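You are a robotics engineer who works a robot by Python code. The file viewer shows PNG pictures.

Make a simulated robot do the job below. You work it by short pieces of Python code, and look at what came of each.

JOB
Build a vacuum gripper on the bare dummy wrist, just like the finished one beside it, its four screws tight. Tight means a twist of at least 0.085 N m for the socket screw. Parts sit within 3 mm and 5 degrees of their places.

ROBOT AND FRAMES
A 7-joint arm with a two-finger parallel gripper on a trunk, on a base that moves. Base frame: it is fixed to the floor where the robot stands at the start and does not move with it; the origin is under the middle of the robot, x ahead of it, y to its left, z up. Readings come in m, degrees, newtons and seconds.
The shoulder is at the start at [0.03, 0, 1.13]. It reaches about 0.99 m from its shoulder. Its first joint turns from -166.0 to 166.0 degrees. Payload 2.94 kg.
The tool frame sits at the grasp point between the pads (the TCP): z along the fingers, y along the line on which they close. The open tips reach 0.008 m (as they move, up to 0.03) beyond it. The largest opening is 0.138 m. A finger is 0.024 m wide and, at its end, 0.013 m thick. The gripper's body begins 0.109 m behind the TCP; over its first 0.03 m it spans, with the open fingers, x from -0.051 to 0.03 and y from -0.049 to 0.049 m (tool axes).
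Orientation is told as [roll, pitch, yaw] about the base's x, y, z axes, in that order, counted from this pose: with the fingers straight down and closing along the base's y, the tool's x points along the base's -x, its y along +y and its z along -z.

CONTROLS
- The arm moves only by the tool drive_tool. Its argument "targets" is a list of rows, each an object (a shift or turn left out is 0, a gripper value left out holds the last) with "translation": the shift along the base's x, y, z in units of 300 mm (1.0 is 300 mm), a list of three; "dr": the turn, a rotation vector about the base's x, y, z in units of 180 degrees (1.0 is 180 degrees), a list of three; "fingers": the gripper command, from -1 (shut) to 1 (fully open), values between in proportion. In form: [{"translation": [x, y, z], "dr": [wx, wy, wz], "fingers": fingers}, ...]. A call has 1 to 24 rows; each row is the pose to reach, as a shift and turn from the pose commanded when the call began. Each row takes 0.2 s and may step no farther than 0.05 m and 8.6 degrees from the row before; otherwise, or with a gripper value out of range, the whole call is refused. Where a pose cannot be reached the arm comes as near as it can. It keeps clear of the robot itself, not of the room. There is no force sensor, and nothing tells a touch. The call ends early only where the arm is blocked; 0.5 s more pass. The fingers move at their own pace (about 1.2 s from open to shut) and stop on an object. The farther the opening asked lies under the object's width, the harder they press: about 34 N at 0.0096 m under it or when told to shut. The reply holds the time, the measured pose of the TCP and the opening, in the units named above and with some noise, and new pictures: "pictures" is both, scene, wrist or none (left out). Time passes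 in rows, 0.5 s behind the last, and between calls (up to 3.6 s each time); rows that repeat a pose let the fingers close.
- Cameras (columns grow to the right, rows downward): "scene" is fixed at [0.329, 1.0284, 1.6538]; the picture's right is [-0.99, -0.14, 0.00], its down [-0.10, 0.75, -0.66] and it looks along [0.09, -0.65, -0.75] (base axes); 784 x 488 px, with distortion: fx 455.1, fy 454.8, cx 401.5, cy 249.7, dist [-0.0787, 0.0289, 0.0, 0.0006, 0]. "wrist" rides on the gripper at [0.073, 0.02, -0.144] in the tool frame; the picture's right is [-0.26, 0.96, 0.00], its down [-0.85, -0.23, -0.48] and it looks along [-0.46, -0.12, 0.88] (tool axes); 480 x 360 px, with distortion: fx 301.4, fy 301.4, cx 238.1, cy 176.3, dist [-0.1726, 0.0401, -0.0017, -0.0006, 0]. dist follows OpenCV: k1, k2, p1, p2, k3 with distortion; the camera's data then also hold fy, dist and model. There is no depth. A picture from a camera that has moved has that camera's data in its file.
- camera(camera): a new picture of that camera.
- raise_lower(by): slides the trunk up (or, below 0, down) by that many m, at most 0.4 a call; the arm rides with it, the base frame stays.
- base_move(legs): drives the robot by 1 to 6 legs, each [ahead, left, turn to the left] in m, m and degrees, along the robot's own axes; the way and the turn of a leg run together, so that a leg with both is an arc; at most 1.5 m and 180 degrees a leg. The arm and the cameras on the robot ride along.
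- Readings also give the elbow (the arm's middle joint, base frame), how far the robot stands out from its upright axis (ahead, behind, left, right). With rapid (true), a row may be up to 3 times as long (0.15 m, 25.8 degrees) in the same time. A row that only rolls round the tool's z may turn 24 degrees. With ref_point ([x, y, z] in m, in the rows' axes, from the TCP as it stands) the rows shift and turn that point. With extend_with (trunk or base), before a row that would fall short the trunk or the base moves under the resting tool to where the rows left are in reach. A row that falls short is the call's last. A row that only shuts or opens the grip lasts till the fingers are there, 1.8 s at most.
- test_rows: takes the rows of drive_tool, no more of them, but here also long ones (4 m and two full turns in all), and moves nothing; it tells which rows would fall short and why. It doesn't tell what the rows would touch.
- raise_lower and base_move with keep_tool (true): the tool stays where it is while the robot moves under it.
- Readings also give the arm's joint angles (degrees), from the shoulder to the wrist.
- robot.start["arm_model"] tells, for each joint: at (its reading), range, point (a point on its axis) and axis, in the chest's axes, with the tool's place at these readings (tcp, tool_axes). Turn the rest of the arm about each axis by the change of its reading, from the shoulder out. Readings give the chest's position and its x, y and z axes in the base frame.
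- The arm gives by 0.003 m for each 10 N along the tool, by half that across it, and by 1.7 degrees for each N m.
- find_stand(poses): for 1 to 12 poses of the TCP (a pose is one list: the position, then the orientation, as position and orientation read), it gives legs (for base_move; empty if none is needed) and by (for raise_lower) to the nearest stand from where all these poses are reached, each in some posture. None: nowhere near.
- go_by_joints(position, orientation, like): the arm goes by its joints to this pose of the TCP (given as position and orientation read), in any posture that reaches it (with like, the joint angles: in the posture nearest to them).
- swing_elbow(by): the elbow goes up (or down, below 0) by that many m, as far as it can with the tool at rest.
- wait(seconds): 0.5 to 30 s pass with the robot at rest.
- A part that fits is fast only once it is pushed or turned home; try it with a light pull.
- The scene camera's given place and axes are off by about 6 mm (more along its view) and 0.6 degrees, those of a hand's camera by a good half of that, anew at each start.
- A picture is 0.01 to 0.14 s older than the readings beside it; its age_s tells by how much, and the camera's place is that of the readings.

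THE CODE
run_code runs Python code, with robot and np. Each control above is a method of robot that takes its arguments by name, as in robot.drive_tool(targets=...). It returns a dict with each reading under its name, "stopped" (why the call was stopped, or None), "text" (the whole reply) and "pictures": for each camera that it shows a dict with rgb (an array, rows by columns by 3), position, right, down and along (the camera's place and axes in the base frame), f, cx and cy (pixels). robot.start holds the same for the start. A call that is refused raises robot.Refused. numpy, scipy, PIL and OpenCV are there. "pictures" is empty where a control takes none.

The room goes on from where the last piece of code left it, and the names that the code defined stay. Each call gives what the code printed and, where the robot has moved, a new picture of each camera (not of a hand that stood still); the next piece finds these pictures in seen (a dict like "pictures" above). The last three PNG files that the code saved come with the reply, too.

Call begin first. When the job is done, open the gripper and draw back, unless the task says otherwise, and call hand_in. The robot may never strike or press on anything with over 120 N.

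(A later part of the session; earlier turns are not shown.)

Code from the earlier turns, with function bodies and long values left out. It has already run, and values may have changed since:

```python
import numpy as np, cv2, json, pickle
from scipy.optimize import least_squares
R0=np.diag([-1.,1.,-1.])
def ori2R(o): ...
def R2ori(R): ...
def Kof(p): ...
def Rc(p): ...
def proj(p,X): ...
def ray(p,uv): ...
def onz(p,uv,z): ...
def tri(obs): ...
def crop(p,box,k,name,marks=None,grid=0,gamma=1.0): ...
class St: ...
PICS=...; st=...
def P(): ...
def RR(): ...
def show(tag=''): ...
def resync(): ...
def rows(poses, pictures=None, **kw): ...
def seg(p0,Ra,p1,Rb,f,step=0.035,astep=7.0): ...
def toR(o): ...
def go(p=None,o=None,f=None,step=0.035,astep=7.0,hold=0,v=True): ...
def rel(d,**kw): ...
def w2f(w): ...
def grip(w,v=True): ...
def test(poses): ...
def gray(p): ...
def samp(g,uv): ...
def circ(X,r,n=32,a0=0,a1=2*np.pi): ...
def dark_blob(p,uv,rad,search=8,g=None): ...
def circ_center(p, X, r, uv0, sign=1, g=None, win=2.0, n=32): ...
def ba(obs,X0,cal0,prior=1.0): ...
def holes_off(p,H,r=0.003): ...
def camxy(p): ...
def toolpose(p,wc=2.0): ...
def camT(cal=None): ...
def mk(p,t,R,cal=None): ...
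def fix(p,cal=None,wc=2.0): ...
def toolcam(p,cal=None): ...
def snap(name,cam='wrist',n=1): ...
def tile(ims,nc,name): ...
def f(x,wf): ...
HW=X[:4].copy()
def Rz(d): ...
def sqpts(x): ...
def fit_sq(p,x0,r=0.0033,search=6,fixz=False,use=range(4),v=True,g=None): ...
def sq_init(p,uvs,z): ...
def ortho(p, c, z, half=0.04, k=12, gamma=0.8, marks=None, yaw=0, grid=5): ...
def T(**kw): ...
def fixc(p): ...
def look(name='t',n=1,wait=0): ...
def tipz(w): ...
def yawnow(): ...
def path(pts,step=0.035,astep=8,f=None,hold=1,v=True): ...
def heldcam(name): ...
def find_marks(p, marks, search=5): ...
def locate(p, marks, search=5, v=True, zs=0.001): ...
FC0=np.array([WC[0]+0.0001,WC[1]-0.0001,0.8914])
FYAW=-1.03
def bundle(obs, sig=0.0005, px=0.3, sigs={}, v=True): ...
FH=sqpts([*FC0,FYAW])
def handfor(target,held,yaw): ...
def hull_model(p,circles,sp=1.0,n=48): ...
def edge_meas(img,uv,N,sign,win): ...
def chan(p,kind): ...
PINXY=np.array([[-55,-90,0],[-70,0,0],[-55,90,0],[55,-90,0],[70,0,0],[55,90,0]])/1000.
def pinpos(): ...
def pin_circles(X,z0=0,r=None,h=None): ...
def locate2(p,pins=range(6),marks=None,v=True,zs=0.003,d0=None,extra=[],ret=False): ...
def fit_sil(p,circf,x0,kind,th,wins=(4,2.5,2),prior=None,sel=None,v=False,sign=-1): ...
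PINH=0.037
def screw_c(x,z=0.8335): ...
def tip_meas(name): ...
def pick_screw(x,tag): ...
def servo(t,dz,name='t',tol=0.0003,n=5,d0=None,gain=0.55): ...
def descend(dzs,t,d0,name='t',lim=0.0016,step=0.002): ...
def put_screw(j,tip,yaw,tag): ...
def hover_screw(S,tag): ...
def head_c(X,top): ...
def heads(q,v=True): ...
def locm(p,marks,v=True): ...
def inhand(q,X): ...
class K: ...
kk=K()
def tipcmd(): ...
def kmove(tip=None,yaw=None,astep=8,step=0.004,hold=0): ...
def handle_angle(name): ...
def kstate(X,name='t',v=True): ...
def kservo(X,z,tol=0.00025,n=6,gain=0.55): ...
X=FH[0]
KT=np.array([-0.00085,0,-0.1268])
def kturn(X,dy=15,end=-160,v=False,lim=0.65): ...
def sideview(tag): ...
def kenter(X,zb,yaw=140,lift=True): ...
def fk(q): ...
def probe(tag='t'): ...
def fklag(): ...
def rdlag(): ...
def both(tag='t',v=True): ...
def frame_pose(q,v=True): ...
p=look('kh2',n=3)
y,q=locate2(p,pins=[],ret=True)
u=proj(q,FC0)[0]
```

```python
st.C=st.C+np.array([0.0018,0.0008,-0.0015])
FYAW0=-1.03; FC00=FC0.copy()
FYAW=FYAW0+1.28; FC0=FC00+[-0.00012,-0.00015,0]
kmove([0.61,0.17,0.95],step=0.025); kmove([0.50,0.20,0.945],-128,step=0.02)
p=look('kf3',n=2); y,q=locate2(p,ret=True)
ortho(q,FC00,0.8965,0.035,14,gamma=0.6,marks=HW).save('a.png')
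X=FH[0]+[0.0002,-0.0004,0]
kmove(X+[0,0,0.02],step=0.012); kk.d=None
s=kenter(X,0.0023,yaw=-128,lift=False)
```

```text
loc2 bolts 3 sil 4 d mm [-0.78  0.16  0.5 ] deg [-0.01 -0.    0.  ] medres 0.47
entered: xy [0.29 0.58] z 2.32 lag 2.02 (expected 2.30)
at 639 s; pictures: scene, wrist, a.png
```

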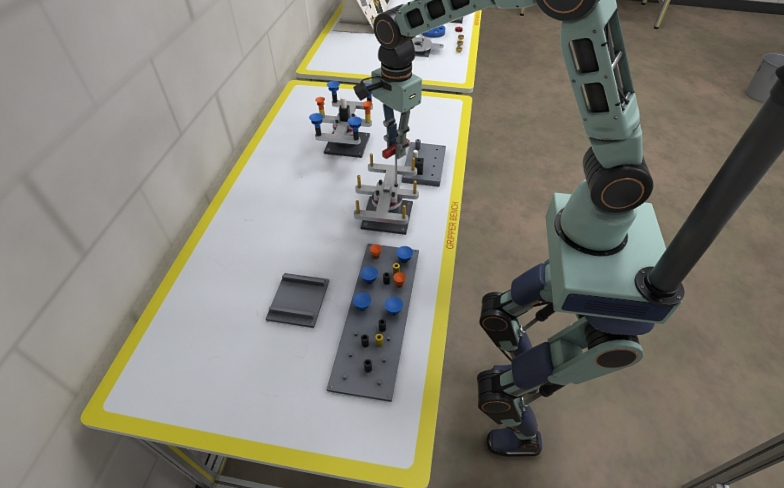

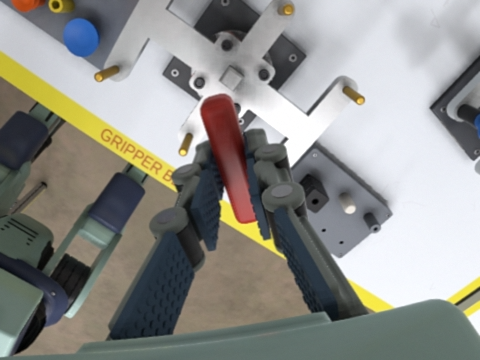

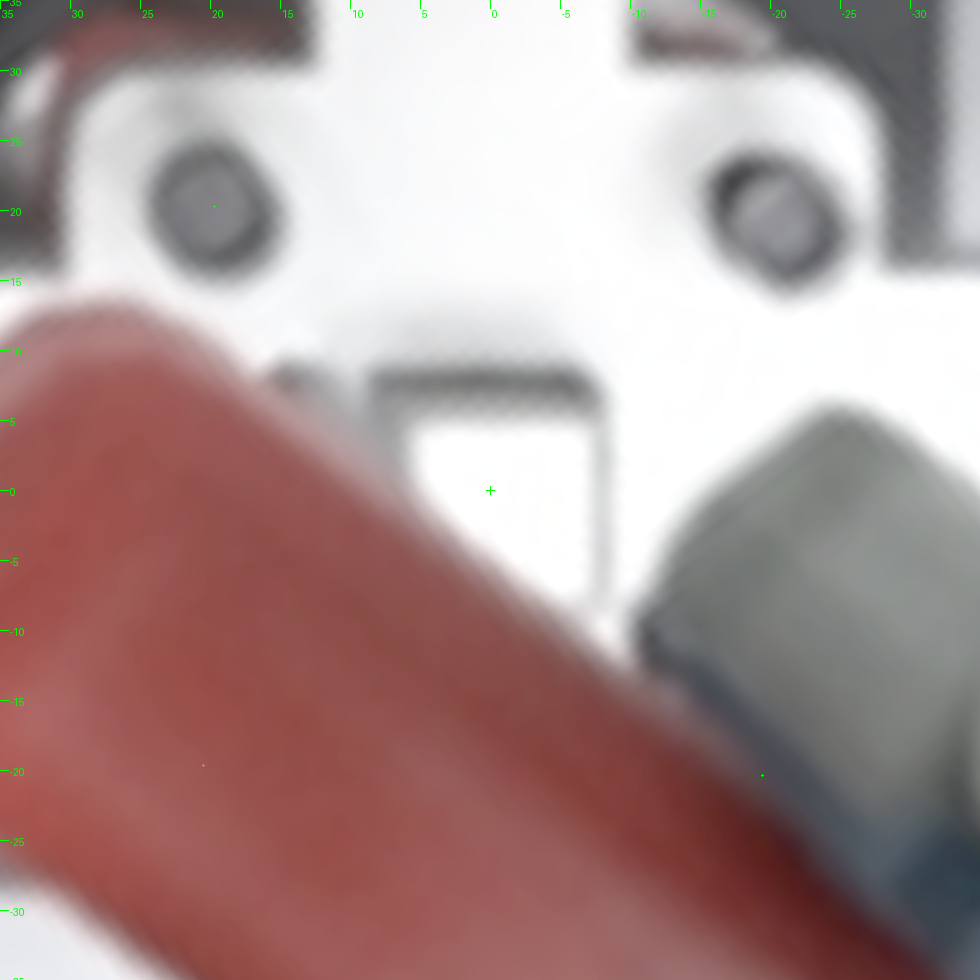

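```python
print((s['lag']*1000).round(2))
kmove(tipcmd()+s['lag']*[0.7,0.7,0])
L=[]
for i in range(30):
    kmove(None,kk.yaw+3); L.append((kk.yaw,fklag(),rdlag(),st.r['opening']*1000))
    if i%5==4: both()
    if fklag()<-1.5: break
print(np.array(L).round(2).T)
```

```text
[0.43 0.44 2.02]
yaw -113.0 fk -0.39 read -0.4 | tip/base [0.88 0.77 1.16] tip/frame [0.28 0.76 2.27] cmd [0.16 0.45 0.3 ] frame rot 0.68 0.018
yaw -98.0 fk -0.88 read -0.7 | tip/base [0.81 1.04 0.01] tip/frame [0.33 0.68 2.3 ] cmd [0.16 0.45 0.3 ] frame rot 0.68 0.018
yaw -83.0 fk -0.56 read -0.6 | tip/base [0.47 0.92 2.5 ] tip/frame [0.26 0.73 2.53] cmd [0.16 0.45 0.3 ] frame rot -0.20 0.018
yaw -68.0 fk -0.44 read -0.3 | tip/base [0.44 0.96 2.08] tip/frame [0.32 0.64 2.59] cmd [0.16 0.45 0.3 ] frame rot -0.41 0.018
yaw -53.0 fk -0.51 read -0.5 | tip/base [0.75 0.76 1.86] tip/frame [0.34 0.34 1.95] cmd [0.16 0.45 0.3 ] frame rot -0.58 0.018
yaw -38.0 fk -0.53 read -0.6 | tip/base [ 1.01  1.5  -1.1 ] tip/frame [0.41 0.09 1.98] cmd [0.16 0.45 0.3 ] frame rot -0.56 0.018
[[-125.   -122.   -119.   -116.   -113.   -110.   -107.   -104.   -101.    -98.    -95.    -92.    -89.    -86.    -83.    -80.    -77.    -74.
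   -71.    -68.    -65.    -62.    -59.    -56.    -53.    -50.    -47.    -44.    -41.    -38.  ]
 [  -0.13   -0.27   -0.2    -0.46   -0.39   -0.49   -0.6    -0.59   -0.67   -0.88   -0.55   -0.7    -0.69   -0.77   -0.56   -0.63   -0.55   -0.89
    -0.76   -0.44   -0.81   -0.44   -0.12   -0.69   -0.51   -0.64   -0.51   -0.54   -0.32   -0.53]
 [  -0.1    -0.2    -0.3    -0.3    -0.4    -0.5    -0.6    -0.7    -0.6    -0.7    -0.6    -0.5    -0.7    -0.7    -0.6    -0.6    -0.5    -0.9
    -0.5    -0.3    -0.8    -0.5    -0.1    -0.7    -0.5    -0.6    -0.5    -0.6    -0.3    -0.6 ]
 [  18.     18.     18.     18.     18.     18.     18.     18.     18.     18.     18.     18.     18.     18.     18.     18.     18.     18.
    18.     18.     18.     18.     18.     18.     18.     18.     18.     18.     18.     18.  ]]
at 655 s; pictures: scene, wrist
```

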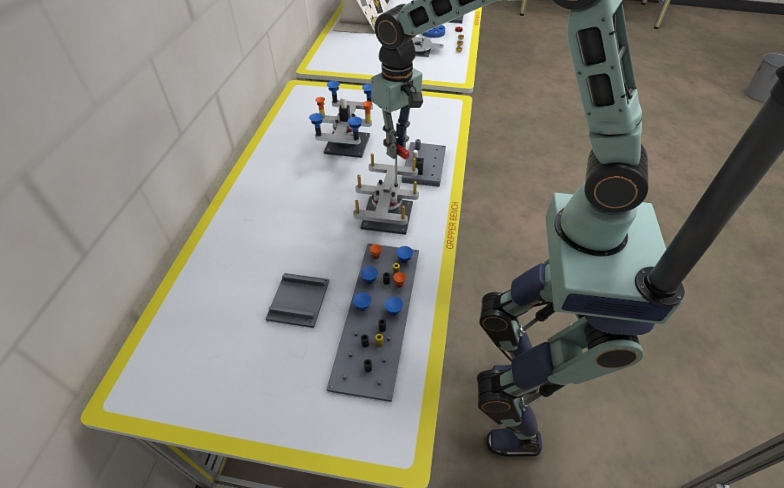

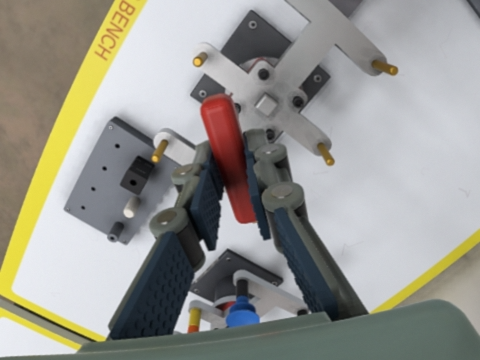

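```python
L=[]
for i in range(30):
    kmove(tipcmd()+[0,0,0.00001],kk.yaw+5); L.append((kk.yaw,fklag(),rdlag()))
    if i%5==4: both()
print(np.array(L).round(2).T)
```

```text
yaw -13.0 fk -0.28 read -0.3 | tip/base [-0.07  1.15  2.09] tip/frame [ 0.24 -0.07  2.15] cmd [0.16 0.45 0.35] frame rot -1.40 0.018
yaw 12.0 fk -0.37 read -0.2 | tip/base [-0.27  1.1   1.63] tip/frame [ 0.17 -0.26  2.4 ] cmd [0.16 0.45 0.4 ] frame rot -1.47 0.018
yaw 37.0 fk -0.30 read -0.3 | tip/base [-0.35  0.77  2.51] tip/frame [ 0.17 -0.59  2.15] cmd [0.16 0.45 0.45] frame rot -1.46 0.018
yaw 62.0 fk 0.02 read 0.0 | tip/base [-0.42  0.5   2.05] tip/frame [ 0.15 -0.74  2.45] cmd [0.16 0.45 0.5 ] frame rot -1.63 0.018
yaw 87.0 fk -0.08 read -0.1 | tip/base [-0.23  0.32  1.99] tip/frame [ 0.23 -0.7   2.52] cmd [0.16 0.45 0.55] frame rot -1.49 0.018
yaw 112.0 fk 0.12 read 0.1 | tip/base [ 0.11 -0.23  2.31] tip/frame [ 0.14 -1.06  3.24] cmd [0.16 0.45 0.6 ] frame rot -1.68 0.018
[[-33.   -28.   -23.   -18.   -13.    -8.    -3.     2.     7.    12.    17.    22.    27.    32.    37.    42.    47.    52.    57.    62.    67.
   72.    77.    82.    87.    92.    97.   102.   107.   112.  ]
 [ -0.57  -0.66  -0.7   -0.63  -0.28  -0.56  -0.3   -0.49  -0.52  -0.37  -0.5   -0.24  -0.33  -0.26  -0.3   -0.18  -0.23  -0.15  -0.09   0.02  -0.21
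    0.2   -0.18  -0.17  -0.08  -0.26   0.03  -0.19   0.16   0.12]
 [ -0.6   -0.6   -0.7   -0.6   -0.3   -0.5   -0.4   -0.4   -0.5   -0.2   -0.4   -0.1   -0.3   -0.3   -0.3   -0.2   -0.1   -0.2   -0.1    0.    -0.2
    0.2   -0.1   -0.2   -0.1   -0.3    0.    -0.2    0.1    0.1 ]]
at 671 s; pictures: scene, wrist
```

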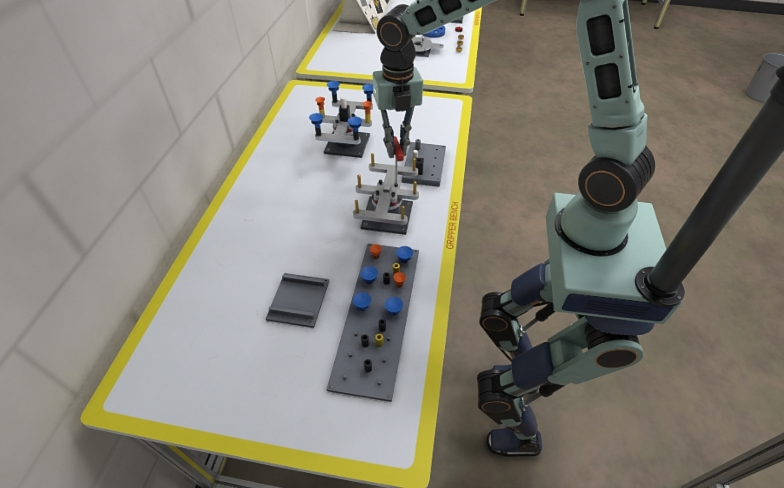

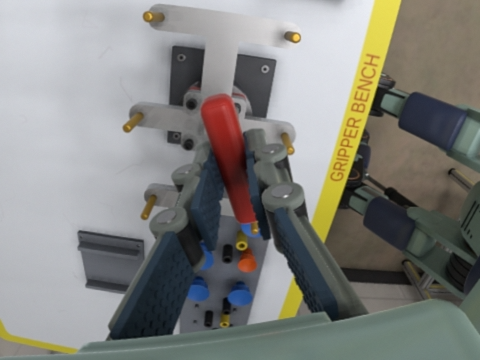

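```python
def klift(back):
    kmove(tipcmd()+[0,0,0.0015],kk.yaw+back)
    kmove(tipcmd()+[0,0,0.005],step=0.002)
    e=(P()-st.C)[2]
    for w in [3,-6,9,-12]:
        if e>-0.0025: break
        print('key still held, wiggle',w,e); kmove(None,kk.yaw+w); e=(P()-st.C)[2]
    assert e>-0.0025,'key stuck'
    kmove(tipcmd()+[0,0,0.004])
klift(-4)
FYAW=FYAW0; FC0=FC00.copy()
kmove([0.49,0.16,0.945],-1,step=0.012,hold=1)
p=look('kf4',n=2); y,q=locate2(p,pins=[],ret=True); x=frame_pose(q)
kmove([0.52,0.13,0.945],-1,step=0.012,hold=1)
p=look('kf5',n=2); y,q=locate2(p,pins=[],ret=True); x2=frame_pose(q)
ortho(q,FC00,0.901,0.035,14,gamma=0.6,marks=HW).save('a.png'); show()
```

```text
loc2 bolts 3 sil 0 d mm [-1.33  0.4  -0.53] deg [-0.    0.01  0.1 ] medres 0.09
frame shift mm [-0.31  0.33 -0.29] rot -0.34 pins 5
loc2 bolts 3 sil 0 d mm [-0.78  0.25 -0.75] deg [-0.    0.01  0.19] medres 0.12
frame shift mm [-0.36  0.63 -0.82] rot -0.42 pins 4
 pos [0.5199, 0.13, 1.0704] ori [0.2, -0.1, -0.8] open 0.018 err mm [-0.9  0.  -1.4] deg [ 0.2 -0.1  0.2] q [18.8, 27.2, -4.6, 83.3, 2.3, 69.5, -23.0] chest 1.1287
at 678 s; pictures: scene, wrist, a.png
```

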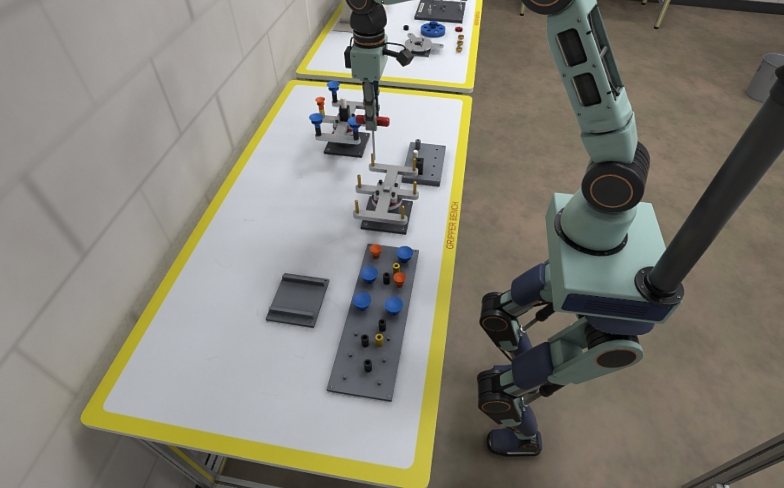

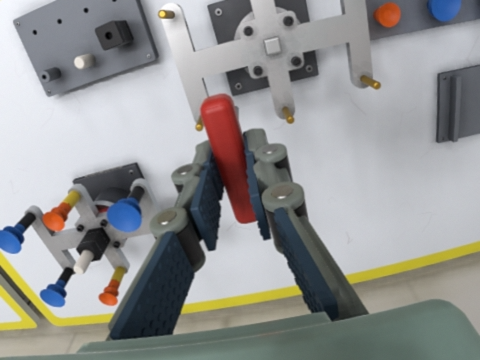

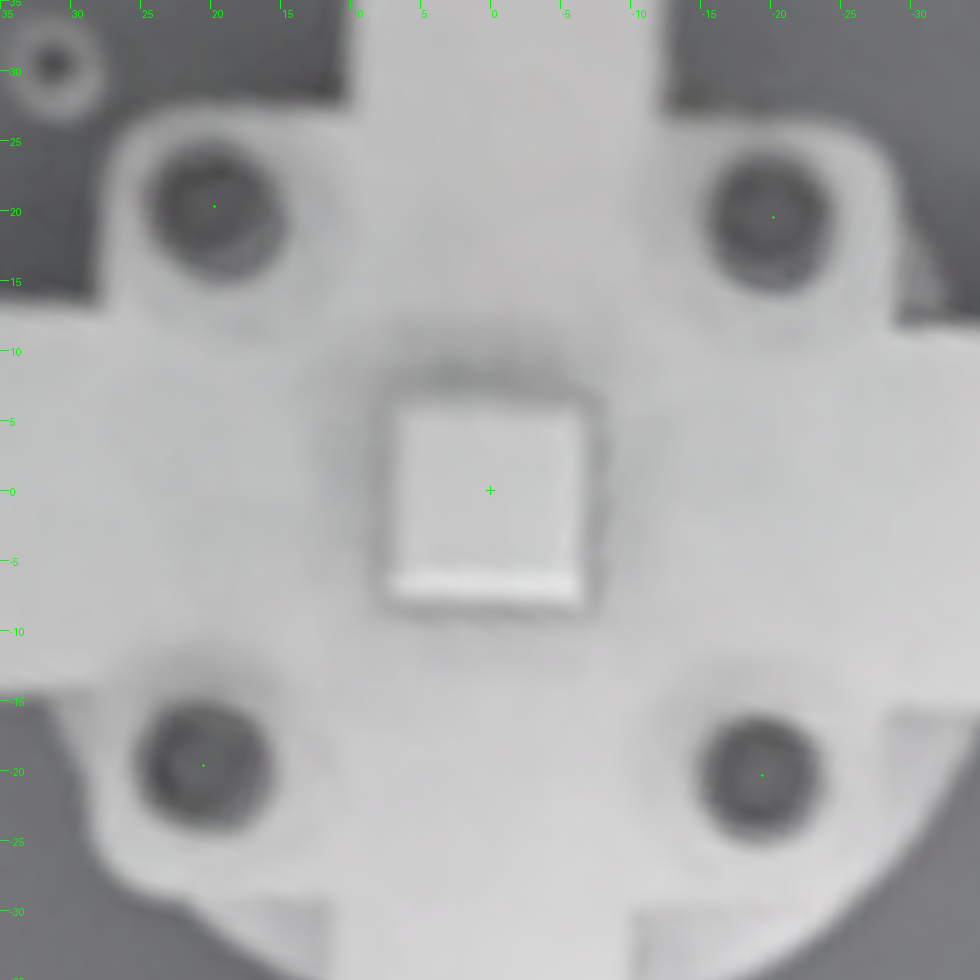

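```python
FYAW=FYAW0-0.38; FC0=FC00+[-0.00033,0.00045,0]
SX=np.c_[HW[:,0],HW[:,1]+0.0002,np.full(4,FC00[2])]
Y0,Y1=125,-175
def kfree(X,end,dy=60):
    log=[]
    while kk.yaw>end+1e-6:
        a=min(dy,kk.yaw-end); dz=a/360*0.001; lat=np.zeros(3)
        if log: dz+=0.6*np.clip(0.0018-log[-1]['lag'][2],-0.001,0.002); lat=0.3*log[-1]['lag']*[1,1,0]
        kmove(tipcmd()-[0,0,dz]+lat,kk.yaw-a); s=kstate(X,v=False); s['fk']=(fklag()+rdlag())/2; log.append(s)
        if s['fk']>0.6 or np.linalg.norm(s['e'][:2])>0.0015: print('stop!'); break
    print(' z',' '.join('%.1f'%(s['e'][2]*1000) for s in log),'| lag',' '.join('%.2f'%s['fk'] for s in log),'| xy',(log[-1]['e'][:2]*1000).round(2),'q7',st.r['joint angles'][6])
    return log[-1]
def run_down(j,n,zb=0.0073,first=True):
    X=SX[j]
    if first:
        kmove([*tipcmd()[:2],0.915],step=0.01) if tipcmd()[2]<0.915 else None
        kmove(X+[0,0,0.024],Y0,step=0.012); kk.d=None
    for k in range(n):
        s=kenter(X,zb,yaw=Y0,lift=False)
        if not(-0.0008<s['e'][2]-zb<0.0008): print('not seated in socket'); return None
        s=kfree(X,Y1)
        if kk.yaw>Y1+1: return None
        exp=zb-0.00083; zb=(s['e'][2]+exp)/2; klift(3)
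        if abs(s['e'][2]-exp)>0.0005: print('unexpected height'); return None
    return zb
kmove([0.50,0.19,0.945],step=0.015)
zb2=run_down(2,5); print(zb2)
```

```text
entered: xy [-0.04 -0.44] z 6.92 lag 1.62 (expected 7.30)
 z 6.9 6.9 6.3 6.5 6.1 | lag 0.32 0.05 0.11 -0.13 0.10 | xy [ 0.33 -0.21] q7 143.2
entered: xy [ 0.03 -0.35] z 6.02 lag 1.72 (expected 6.30)
 z 6.0 5.8 5.4 5.8 5.3 | lag -0.08 0.05 -0.00 -0.19 -0.02 | xy [ 0.27 -0.18] q7 142.7
entered: xy [ 0.04 -0.25] z 7.23 lag 1.83 (expected 5.40)
not seated in socket
None
at 736 s; pictures: scene, wrist
```

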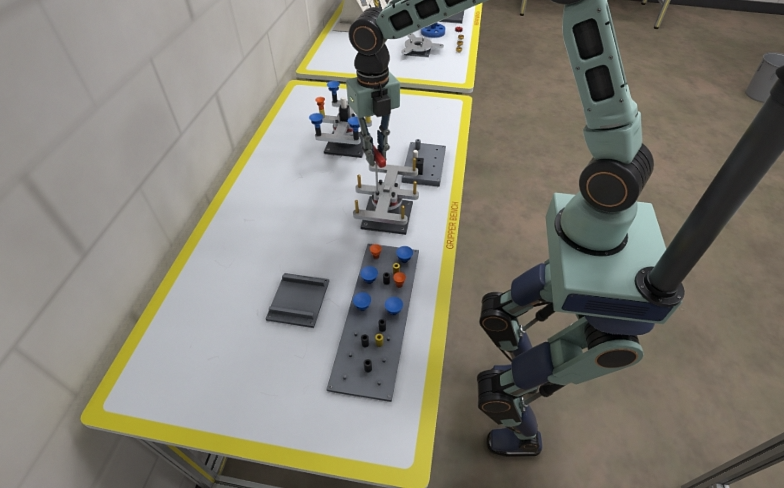

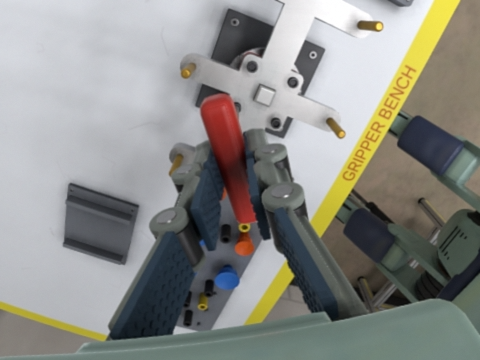

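```python
def kdrop(X,zb,s):
    for i,dy in enumerate([4,4]+[-5]*16):
        if s['e'][2]-zb<0.0008: break
        kmove(tipcmd()-[0,0,0.6*np.clip(0.002-s['lag'][2],0,0.003)],kk.yaw+dy); s=kstate(X,v=False)
        if s['lag'][2]<0.0008: kmove(tipcmd()-[0,0,0.0018-s['lag'][2]]); s=kstate(X,v=False)
    print(' drop: yaw',kk.yaw,'z %.2f lag %.2f'%(s['e'][2]*1000,s['lag'][2]*1000))
    return s
def run_down(j,n,zb=0.0072,first=True,entered=None):
    X=SX[j]
    if first:
        kmove([*tipcmd()[:2],0.915],step=0.01) if tipcmd()[2]<0.915 else None
        kmove(X+[0,0,0.024],Y0+6,step=0.012); kk.d=None
    for k in range(n):
        s=entered if (entered is not None and k==0) else kenter(X,zb,yaw=Y0+6,lift=False)
        if s['e'][2]-zb>0.0008: s=kdrop(X,zb,s)
        if not(-0.0008<s['e'][2]-zb<0.0008): print('not seated in socket'); return None
        y0=min(kk.yaw,Y0); s=kfree(X,Y1)
        if kk.yaw>Y1+1: return None
        exp=zb-(y0-Y1)/360*0.001; zb=(s['e'][2]+exp)/2; klift(3)
        if abs(s['e'][2]-exp)>0.0006: print('unexpected height'); return None
    return zb
zb2=run_down(2,3,0.0053,False,kstate(SX[2])); print(zb2)
```

```text
yaw  125.0 tip xy  0.09 -0.23 z  6.84 | lag -1.75  0.28 z  1.43 | yawlag -0.15 read -0.1 handle -1.44 open 18.0 q7 -134
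 drop: yaw 129 z 5.54 lag 1.86
 z 5.3 5.1 4.5 4.8 4.7 4.3 | lag 0.11 -0.12 -0.06 0.02 -0.13 0.09 | xy [ 0.22 -0.13] q7 141.5
entered: xy [ 0.07 -0.24] z 4.61 lag 2.25 (expected 4.36)
 z 4.4 4.2 4.0 4.2 4.1 3.6 | lag -0.06 -0.06 0.20 -0.23 0.06 0.15 | xy [0.16 0.04] q7 140.8
entered: xy [ 0.29 -0.26] z 3.76 lag 2.18 (expected 3.58)
 z 3.4 3.4 3.0 3.3 3.0 2.7 | lag -0.05 0.03 0.05 0.09 -0.17 -0.09 | xy [ 0.06 -0.04] q7 139.2
0.0027071792600526566
at 800 s; pictures: scene, wrist
```

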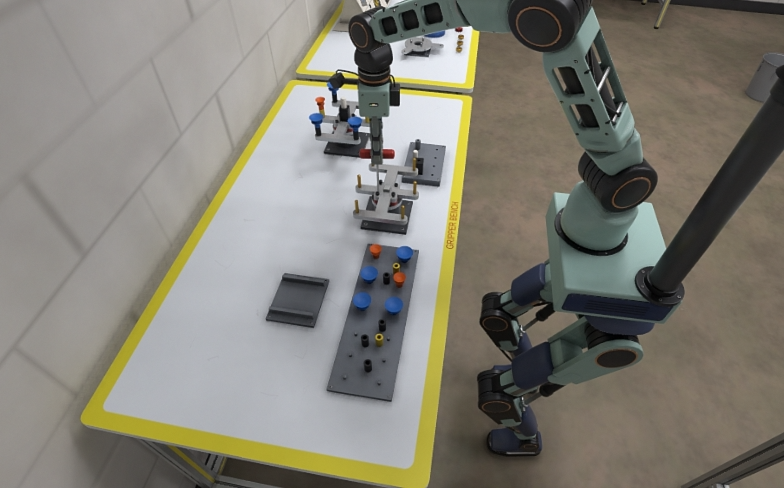

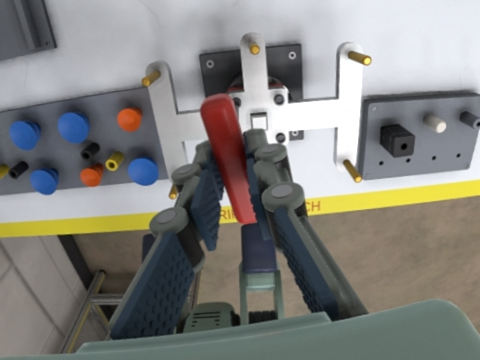

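```python
zb1=run_down(1,5); print(zb1)
```

```text
entered: xy [ 0.03 -0.14] z 10.04 lag 1.84 (expected 7.20)
 drop: yaw 109 z 7.29 lag 1.43
 z 6.6 6.8 7.0 6.8 6.1 | lag -0.20 -0.06 -0.02 -0.21 -0.23 | xy [0.01 0.1 ] q7 139.6
entered: xy [-0.1  -0.31] z 6.76 lag 1.48 (expected 6.27)
 z 6.2 6.1 5.8 6.2 5.5 5.2 | lag -0.10 -0.04 -0.40 0.01 -0.17 -0.43 | xy [0.01 0.09] q7 138.6
entered: xy [ 0.18 -0.19] z 5.87 lag 1.53 (expected 5.34)
 z 5.4 5.1 5.1 5.2 4.7 4.6 | lag 0.10 0.18 0.12 0.11 -0.07 -0.17 | xy [-0.09  0.09] q7 135.8
entered: xy [0.03 0.09] z 5.00 lag 2.46 (expected 4.54)
 z 4.5 4.4 4.3 4.5 3.9 3.7 | lag -0.01 -0.13 -0.17 -0.06 -0.21 0.23 | xy [-0.03  0.16] q7 134.0
entered: xy [0.02 0.18] z 4.12 lag 1.41 (expected 3.71)
 z 3.7 3.5 3.4 4.3 3.2 3.0 | lag -0.20 -0.18 -0.40 -0.41 -0.27 -0.35 | xy [-0.05  0.03] q7 132.9
0.002924109374815759
at 931 s; pictures: scene, wrist
```

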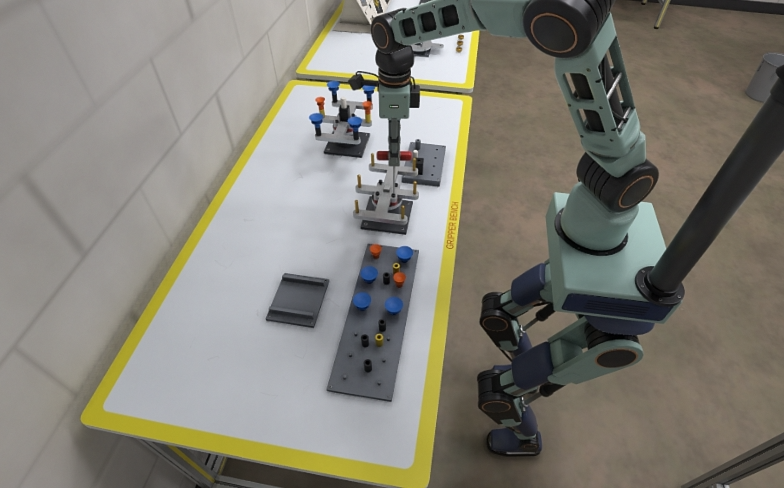

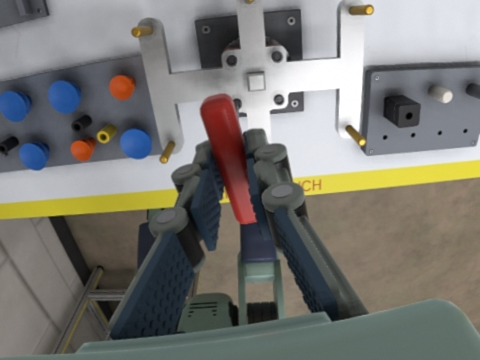

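```python
assert zb1 is not None
zb3=run_down(3,5); print(zb3)
```

```text
entered: xy [-0.02 -0.07] z 9.94 lag 1.74 (expected 7.20)
 drop: yaw 109 z 7.28 lag 1.74
 z 7.0 6.9 6.6 6.8 6.6 | lag 0.04 -0.12 -0.15 0.13 -0.03 | xy [0.   0.03] q7 125.5
entered: xy [-0.17 -0.09] z 6.71 lag 2.22 (expected 6.49)
 z 6.3 5.8 5.9 6.2 5.7 5.6 | lag 0.11 -0.02 0.27 -0.00 0.03 -0.11 | xy [-0.09 -0.07] q7 124.8
entered: xy [-0.12  0.07] z 5.88 lag 2.26 (expected 5.62)
 z 5.4 5.1 5.1 5.3 4.8 4.8 | lag 0.21 -0.19 -0.20 0.18 -0.20 -0.26 | xy [-0.01 -0.01] q7 124.1
entered: xy [-0.19 -0.06] z 5.23 lag 2.45 (expected 4.79)
 z 4.6 4.2 4.4 4.4 4.1 4.1 | lag -0.15 -0.11 0.21 -0.05 -0.26 0.09 | xy [ 0.01 -0.01] q7 123.2
entered: xy [0.08 0.14] z 4.21 lag 2.19 (expected 4.03)
 z 3.9 3.6 3.3 3.6 3.3 3.3 | lag -0.09 -0.19 0.09 -0.12 -0.03 -0.00 | xy [-0.01 -0.04] q7 122.6
0.003245612633845252
at 1057 s; pictures: scene, wrist
```

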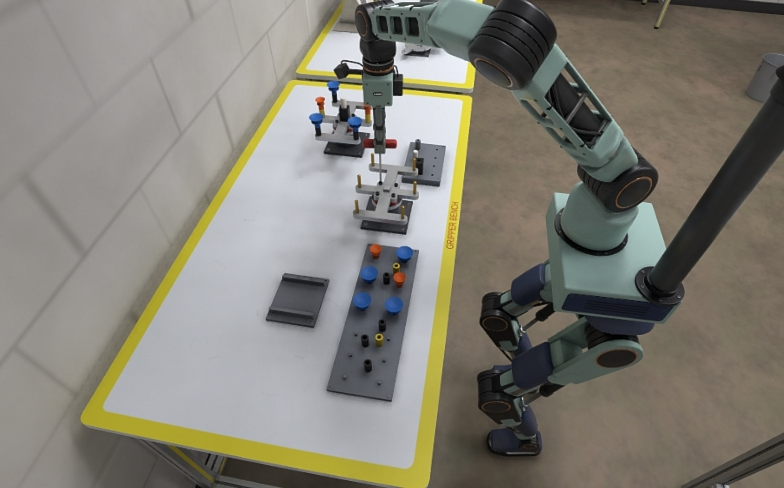

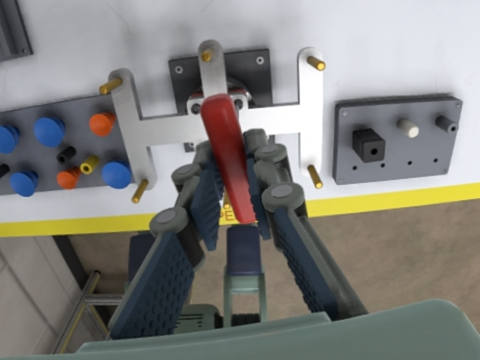

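```python
kmove([*tipcmd()[:2],0.945],step=0.012); kmove([0.49,0.16,0.945],-1,step=0.012,hold=1); show()
r=robot.swing_elbow(by=0.1); st.r=r; show(); print(r['elbow'])
def frame_check(tag='kf'):
    global FYAW,FC0
    p=look(tag,n=2); y,q=locate2(p,pins=[],ret=True,v=False); x=frame_pose(q,v=False)
    FYAW+=x[3]; FC0=FC0+[x[0],x[1],0]
    print('hand off',(y[:3]*1000).round(1),'frame now: rot %.2f'%(FYAW-FYAW0),'shift',((FC0-FC00)*1000).round(2),'z %.1f'%(x[2]*1000))
frame_check()
```

```text
pos [0.4899, 0.1623, 1.0724] ori [0.1, 0.0, -0.8] open 0.018 err mm [-0.9  2.3  0.6] deg [ 0.1 -0.   0.2] q [-6.8, 24.2, -35.5, 92.8, 15.1, 67.7, -31.2] chest 1.129 
 pos [0.49, 0.1623, 1.0722] ori [0.1, 0.0, -0.8] open 0.018 err mm [-0.8  2.3  0.4] deg [ 0.1 -0.   0.2] q [3.2, 22.1, -21.7, 92.8, 8.8, 66.8, -26.1] chest 1.1288 
[0.1886, 0.3088, 1.4504]
hand off [-1.   2.  -1.1] frame now: rot -0.33 shift [-0.23  0.41  0.  ] z -0.8
at 1065 s; pictures: scene, wrist
```

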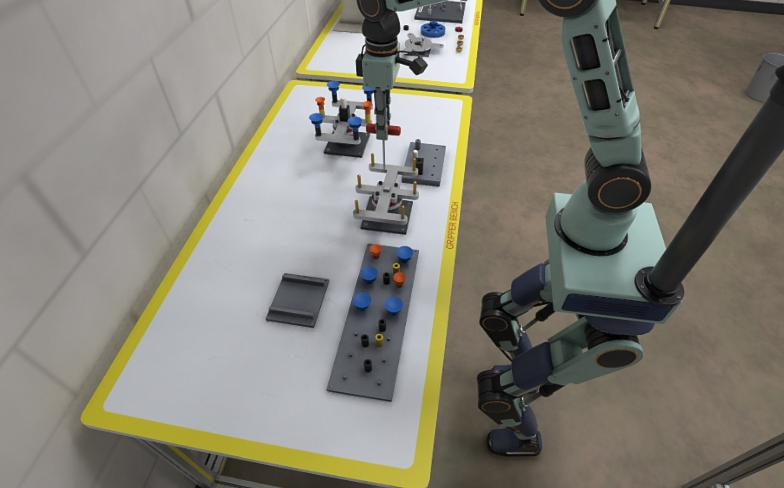

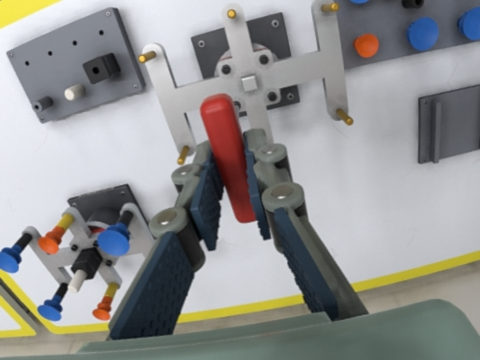

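```python
go([0.49,0.165,1.15],-1,step=0.025); 
r=robot.go_by_joints(position=[0.49,0.165,1.15],orientation=[0,0,-1],like=[30,20,14,80,-5,80,-14]); st.r=r; print(r['stopped'])
st.C=np.array([0.49,0.165,1.15]); st.CR=ori2R([0,0,-1]); kk.yaw=-1; show()
kmove([0.49,0.16,0.945],step=0.02,hold=1); show(); frame_check()
```

```text
go pos [0.4885, 0.1654, 1.1496] ori [0.1, 0.0, -0.9] open 0.018 err mm [-1.5  0.4 -0.4] deg [ 0.1 -0.   0.1] q [2.8, 18.8, -22.0, 84.2, 7.2, 78.3, -24.3] chest 1.1288 
None
 pos [0.4899, 0.1651, 1.1493] ori [-0.2, 0.0, -1.1] open 0.018 err mm [-0.1  0.1 -0.7] deg [-0.2  0.  -0.1] q [28.2, 18.4, 11.4, 83.8, -3.8, 78.2, -15.5] chest 1.1288 
 pos [0.49, 0.1611, 1.0715] ori [-0.2, -0.1, -1.1] open 0.018 err mm [-0.8  1.1 -0.3] deg [-0.2 -0.1 -0.1] q [28.1, 21.4, 10.5, 92.4, -4.3, 66.6, -15.5] chest 1.1289 
hand off [-0.7  1.3 -0.1] frame now: rot -0.38 shift [-0.52  0.32  0.  ] z -0.3
at 1069 s; pictures: scene, wrist
```

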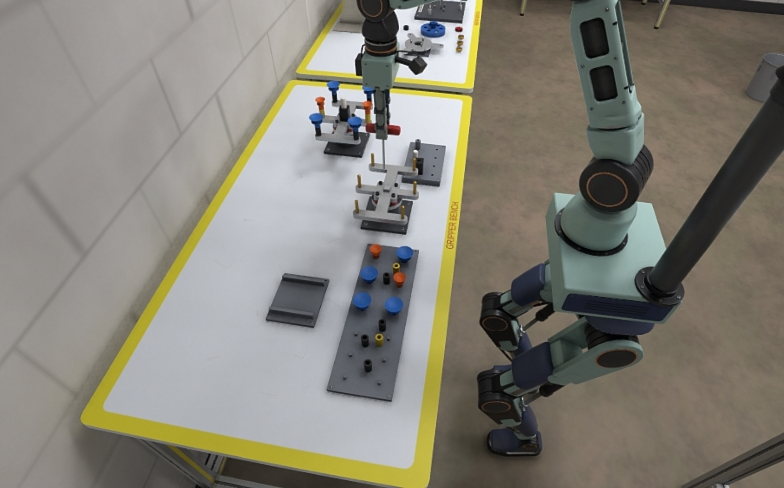

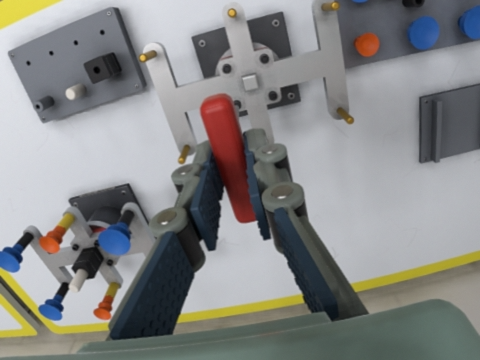

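```python
PH={0:112-15,1:-175,2:-175,3:-175}; ZB={0:0.0026,1:zb1,2:zb2,3:zb3}; TL={j:[] for j in range(4)}
def ktight(j,target,dy=6,nav=5,ymax=131,maxturn=400,hard=0.85):
    X=SX[j]; yin=ymax-((ymax-(PH[j]+6))%60)
    if tipcmd()[2]<0.912: kmove([*tipcmd()[:2],0.912],step=0.01)
    kmove(X+[0,0,0.021],yin,step=0.012); kk.d=None
    zb=ZB[j]; s=kenter(X,zb,yaw=yin,lift=False)
    if s['e'][2]-zb>0.0012: s=kdrop(X,zb+0.0004,s)
    assert abs(s['e'][2]-zb)<0.0012,'not in socket'
    L=[]; Z=[]; y0=kk.yaw; why='end'
    while kk.yaw-dy>=-178 and y0-kk.yaw<maxturn:
        adj=np.zeros(3)
        if len(L)%4==0:
            s=kstate(X,v=False) if L else s; Z.append(s['e'][2]*1000)
            adj=0.4*s['lag']*[1,1,0]-[0,0,0.6*np.clip(0.0020-s['lag'][2],-0.001,0.002)]
        kmove(tipcmd()+adj,kk.yaw-dy); L.append((fklag()+rdlag())/2); TL[j].append((kk.yaw,L[-1]))
        if L[-1]>hard: why='hard'; break
        if len(L)>=nav and np.mean(L[-nav:])>=target and min(L[-nav:])>target-0.25: why='target'; break
    s=kstate(X,v=False); ZB[j]=s['e'][2]; PH[j]=kk.yaw
    print('screw',j,'from',y0,'to',kk.yaw,why,'\n lag',' '.join('%.2f'%a for a in L),'\n z',' '.join('%.1f'%a for a in Z),'%.1f'%(ZB[j]*1000),'pinyaw-read %.2f'%(s['yawlag']-L[-1]))
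    klift(7)
    return why
for j in [2,1,3]: ktight(j,0.22,dy=10,nav=4)
```

```text
entered: xy [ 0.06 -0.06] z 3.29 lag 1.59 (expected 2.71)
screw 2 from 131 to -169 end 
 lag 0.11 0.29 0.00 -0.04 0.30 -0.03 -0.05 0.09 -0.02 -0.02 0.28 -0.07 -0.14 -0.08 -0.11 0.07 0.02 0.05 -0.24 0.25 -0.14 -0.19 -0.19 -0.12 -0.01 -0.00 0.16 0.01 0.31 0.24 
 z 3.3 2.8 2.8 3.0 2.3 2.8 2.4 2.5 2.6 pinyaw-read -0.05
entered: xy [-0.22  0.01] z 3.46 lag 1.54 (expected 2.92)
screw 1 from 131 to -169 end 
 lag 0.08 0.00 0.25 0.07 0.24 -0.02 0.01 0.29 0.00 0.20 0.09 0.02 0.07 0.15 0.12 0.25 -0.02 -0.07 -0.15 0.23 0.03 0.21 0.07 0.11 0.23 0.13 0.03 0.21 0.18 0.03 
 z 3.5 2.9 2.8 2.9 2.5 2.8 2.8 2.3 2.4 pinyaw-read 0.05
entered: xy [-0.19 -0.01] z 3.48 lag 2.23 (expected 3.25)
screw 3 from 131 to -169 end 
 lag 0.14 0.01 0.01 0.13 0.18 -0.09 0.12 0.15 -0.01 0.30 0.11 0.18 0.19 0.22 -0.10 0.01 -0.01 -0.01 -0.16 -0.10 0.20 0.04 0.25 -0.01 0.03 0.19 -0.03 0.19 -0.13 0.17 
 z 3.5 3.6 2.9 2.7 2.9 2.7 3.0 2.7 2.4 pinyaw-read -0.00
at 1177 s; pictures: scene, wrist
```

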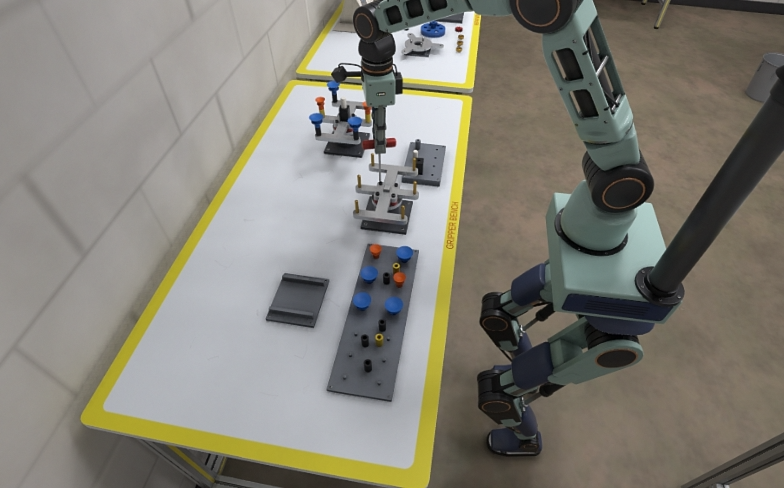

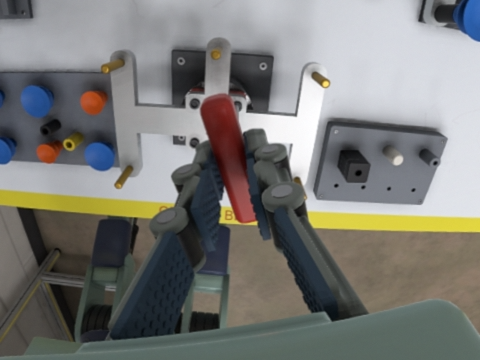

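```python
for j in [0,2,1,3]: ktight(j,0.28,dy=4,nav=6,maxturn=120)
kmove([*tipcmd()[:2],0.93],step=0.012); kmove([0.49,0.16,0.945],-1,step=0.012,hold=1); frame_check()
```

```text
entered: xy [-0.2   0.06] z 3.03 lag 1.43 (expected 2.60)
screw 0 from 103 to -17 end 
 lag 0.33 0.14 0.38 0.37 -0.07 -0.08 0.00 0.17 0.26 -0.09 0.28 -0.10 -0.11 -0.07 0.35 0.34 0.23 -0.06 0.11 -0.08 0.11 -0.03 0.49 0.24 -0.01 0.37 0.15 0.11 0.20 0.19 
 z 3.0 2.7 2.5 2.6 2.4 2.4 2.2 2.3 2.1 pinyaw-read -0.04
entered: xy [-0.39 -0.14] z 2.37 lag 1.74 (expected 2.63)
screw 2 from 77 to 49 target 
 lag -0.05 0.25 0.06 0.41 0.64 0.14 0.21 
 z 2.4 2.3 2.2 pinyaw-read -0.08
entered: xy [-0.18  0.1 ] z 2.48 lag 2.05 (expected 2.43)
screw 1 from 77 to 25 target 
 lag -0.02 0.33 0.02 0.15 -0.07 0.09 0.09 0.30 0.30 0.42 0.04 0.45 0.21 
 z 2.5 2.4 2.4 2.2 2.4 pinyaw-read 0.06
entered: xy [-0.24  0.11] z 2.75 lag 2.31 (expected 2.43)
screw 3 from 77 to 29 target 
 lag 0.31 0.37 0.15 0.12 -0.02 0.30 0.35 0.12 0.39 0.05 0.46 0.35 
 z 2.7 2.4 2.4 2.3 pinyaw-read -0.03
hand off [-0.  0.  0.] frame now: rot -0.39 shift [ 0.62 -1.51  0.  ] z -0.2
at 1257 s; pictures: scene, wrist
```

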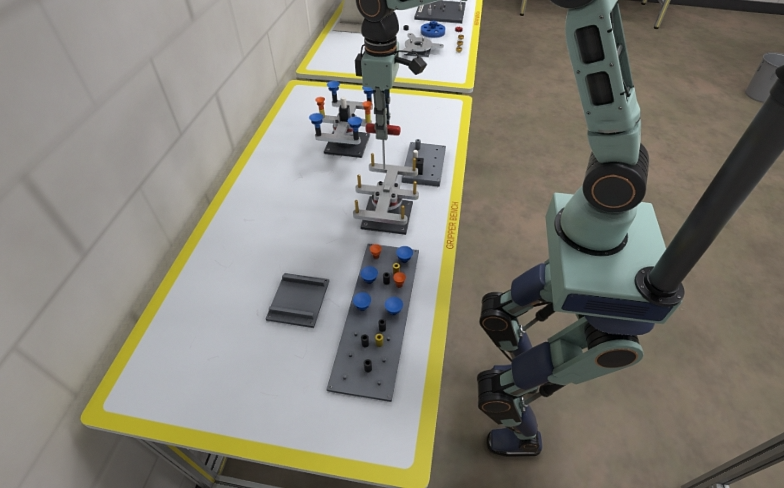

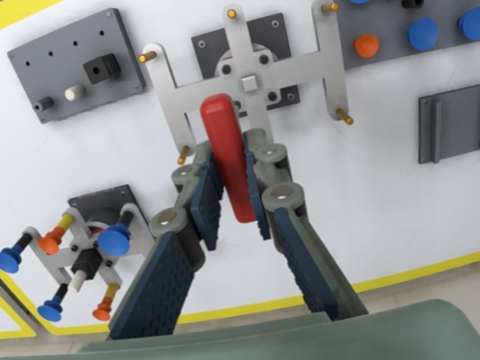

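```python
FC0=FC00+[-0.00035,0.0004,0]
for j in [0,2,1,3]: ktight(j,0.45,dy=4,nav=8,maxturn=130)
kmove([*tipcmd()[:2],0.93],step=0.012); kmove([0.49,0.16,0.945],-1,step=0.012,hold=1)
p=look('kf',n=2); y=locate2(p); y,q=locate2(p,pins=[],ret=True,d0=y[:3]); frame_pose(q)
```

```text
entered: xy [-0.48 -0.02] z 2.78 lag 1.63 (expected 2.15)
screw 0 from 109 to 53 target 
 lag 0.30 0.22 0.25 0.32 0.33 0.25 0.22 0.31 0.51 0.30 0.56 0.70 0.47 0.58 
 z 2.8 2.8 2.5 2.6 2.6 pinyaw-read -0.05
entered: xy [-0.31  0.1 ] z 2.43 lag 2.24 (expected 2.20)
screw 2 from 115 to 71 target 
 lag 0.50 0.25 0.27 0.31 0.43 0.44 0.63 0.29 0.59 0.36 0.56 
 z 2.4 2.4 2.4 2.4 pinyaw-read 0.33
entered: xy [-0.25  0.43] z 2.28 lag 1.88 (expected 2.40)
screw 1 from 91 to 19 target 
 lag 0.19 0.08 0.04 0.30 0.04 0.45 0.36 0.37 0.21 0.33 0.30 0.26 0.50 0.36 0.59 0.42 0.81 0.49 
 z 2.3 2.3 2.2 2.4 2.2 2.3 pinyaw-read 0.09
entered: xy [-0.33  0.35] z 2.85 lag 1.50 (expected 2.35)
screw 3 from 95 to 15 hard 
 lag 0.26 0.39 0.20 0.26 0.19 0.24 0.52 0.16 0.40 0.63 0.39 0.50 0.19 0.38 0.41 0.79 0.12 0.50 0.48 0.86 
 z 2.8 2.9 2.6 2.7 2.4 2.4 pinyaw-read 0.34
loc2 bolts 4 sil 5 d mm [-0.22  3.25 -0.68] deg [-0.2  -0.08  0.08] medres 0.38
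loc2 bolts 4 sil 0 d mm [ 0.32  2.25 -1.5 ] deg [0.  0.  0.1] medres 0.15
frame shift mm [ 0.36 -0.46 -0.85] rot 0.01 pins 5
at 1331 s; pictures: scene, wrist
```

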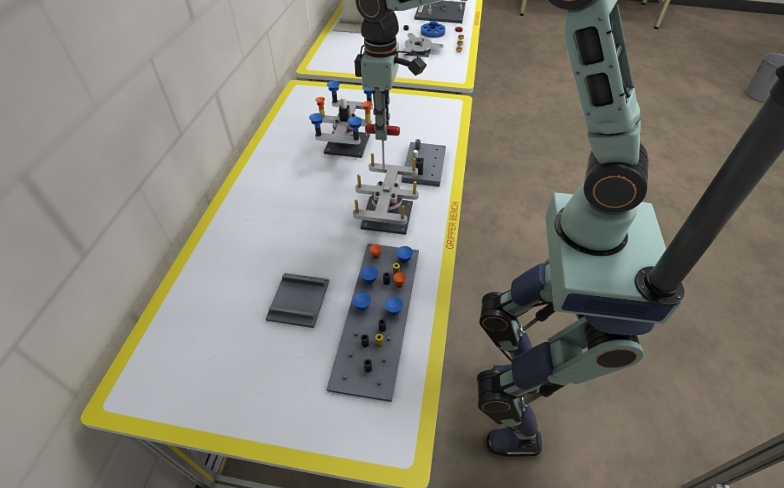

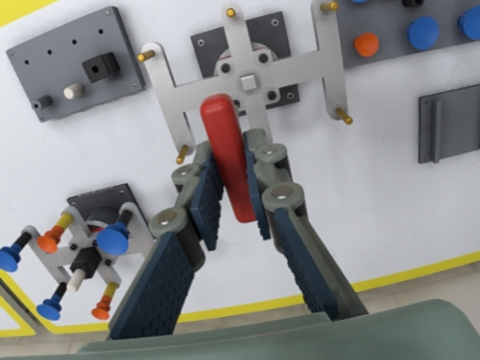

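```python
for j in [0,2,1,3]: ktight(j,0.50,dy=2.5,nav=10,maxturn=45,hard=1.0)
kmove([*tipcmd()[:2],0.93],step=0.012); kmove([0.49,0.16,0.945],-1,step=0.012,hold=1); show()
```

```text
entered: xy [0.73 0.21] z 5.96 lag 2.39 (expected 2.57)
 drop: yaw 47 z 5.97 lag 2.40
Traceback (most recent call last):
  File "code97", line 2, in <module>
    for j in [0,2,1,3]: ktight(j,0.50,dy=2.5,nav=10,maxturn=45,hard=1.0)
                        ~~~~~~^^^^^^^^^^^^^^^^^^^^^^^^^^^^^^^^^^^^^^^^^^
  File "code94", line 9, in ktight
    assert abs(s['e'][2]-zb)<0.0012,'not in socket'
           ^^^^^^^^^^^^^^^^^^^^^^^^
AssertionError: not in socket
at 1349 s; pictures: scene, wrist
```

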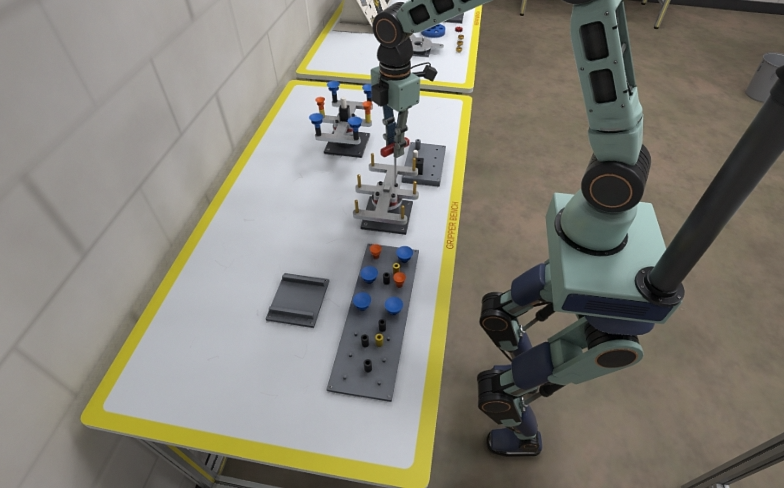

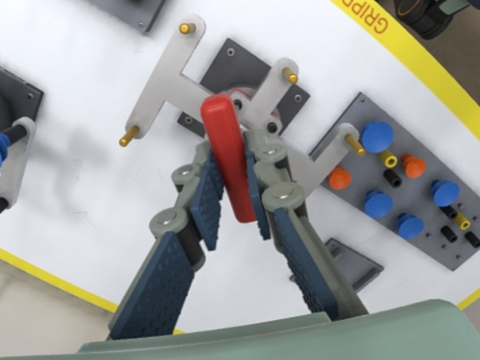

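```python
kmove(tipcmd()+[0,0,0.009],step=0.003)
FC0=FC00+[0.0,-0.00005,0]
st.C=st.C+[0,0.0012,-0.0005]
for j in [0,2,1,3]: ktight(j,0.50,dy=2.5,nav=10,maxturn=45,hard=1.0)
kmove([*tipcmd()[:2],0.93],step=0.012); kmove([0.49,0.16,0.945],-1,step=0.012,hold=1); show()
```

```text
entered: xy [-0.31  0.1 ] z 4.66 lag 2.09 (expected 2.57)
 drop: yaw 123 z 3.38 lag 0.81
screw 0 from 123 to 78.0 end 
 lag 0.34 0.12 0.35 0.13 0.00 0.06 0.14 0.20 0.24 0.29 0.33 0.04 0.35 0.13 0.34 0.30 0.38 0.32 
 z 3.4 2.9 2.8 2.8 2.8 2.6 pinyaw-read -0.07
entered: xy [-0.12  0.14] z 3.81 lag 1.43 (expected 2.39)
 drop: yaw 81 z 2.30 lag 1.80
screw 2 from 81 to 56.0 target 
 lag 0.35 0.37 0.37 0.49 0.48 0.50 0.71 0.46 0.62 0.69 
 z 2.3 2.4 2.3 2.2 pinyaw-read -0.14
entered: xy [-0.07  0.35] z 2.60 lag 2.33 (expected 2.27)
screw 1 from 85 to 45.0 target 
 lag -0.06 0.30 0.68 0.69 0.54 0.22 0.68 0.54 0.32 0.52 0.61 0.76 0.47 0.79 0.78 0.71 
 z 2.6 2.4 2.0 2.2 1.9 pinyaw-read -0.01
entered: xy [-0.31  0.09] z 4.80 lag 1.40 (expected 2.39)
 drop: yaw 85 z 2.45 lag 0.98
screw 3 from 85 to 45.0 target 
 lag 0.41 0.48 0.02 0.34 0.65 0.15 0.58 0.57 0.62 0.55 0.59 0.26 0.71 0.43 0.66 0.61 
 z 2.5 2.5 2.4 2.2 2.5 pinyaw-read -0.30
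 pos [0.4906, 0.1608, 1.0714] ori [-0.1, -0.1, -1.2] open 0.018 err mm [-0.2  0.8 -0.4] deg [-0.1 -0.1 -0.2] q [10.9, 21.3, -11.7, 92.8, 4.6, 66.2, -22.6] chest 1.129
at 1417 s; pictures: scene, wrist
```

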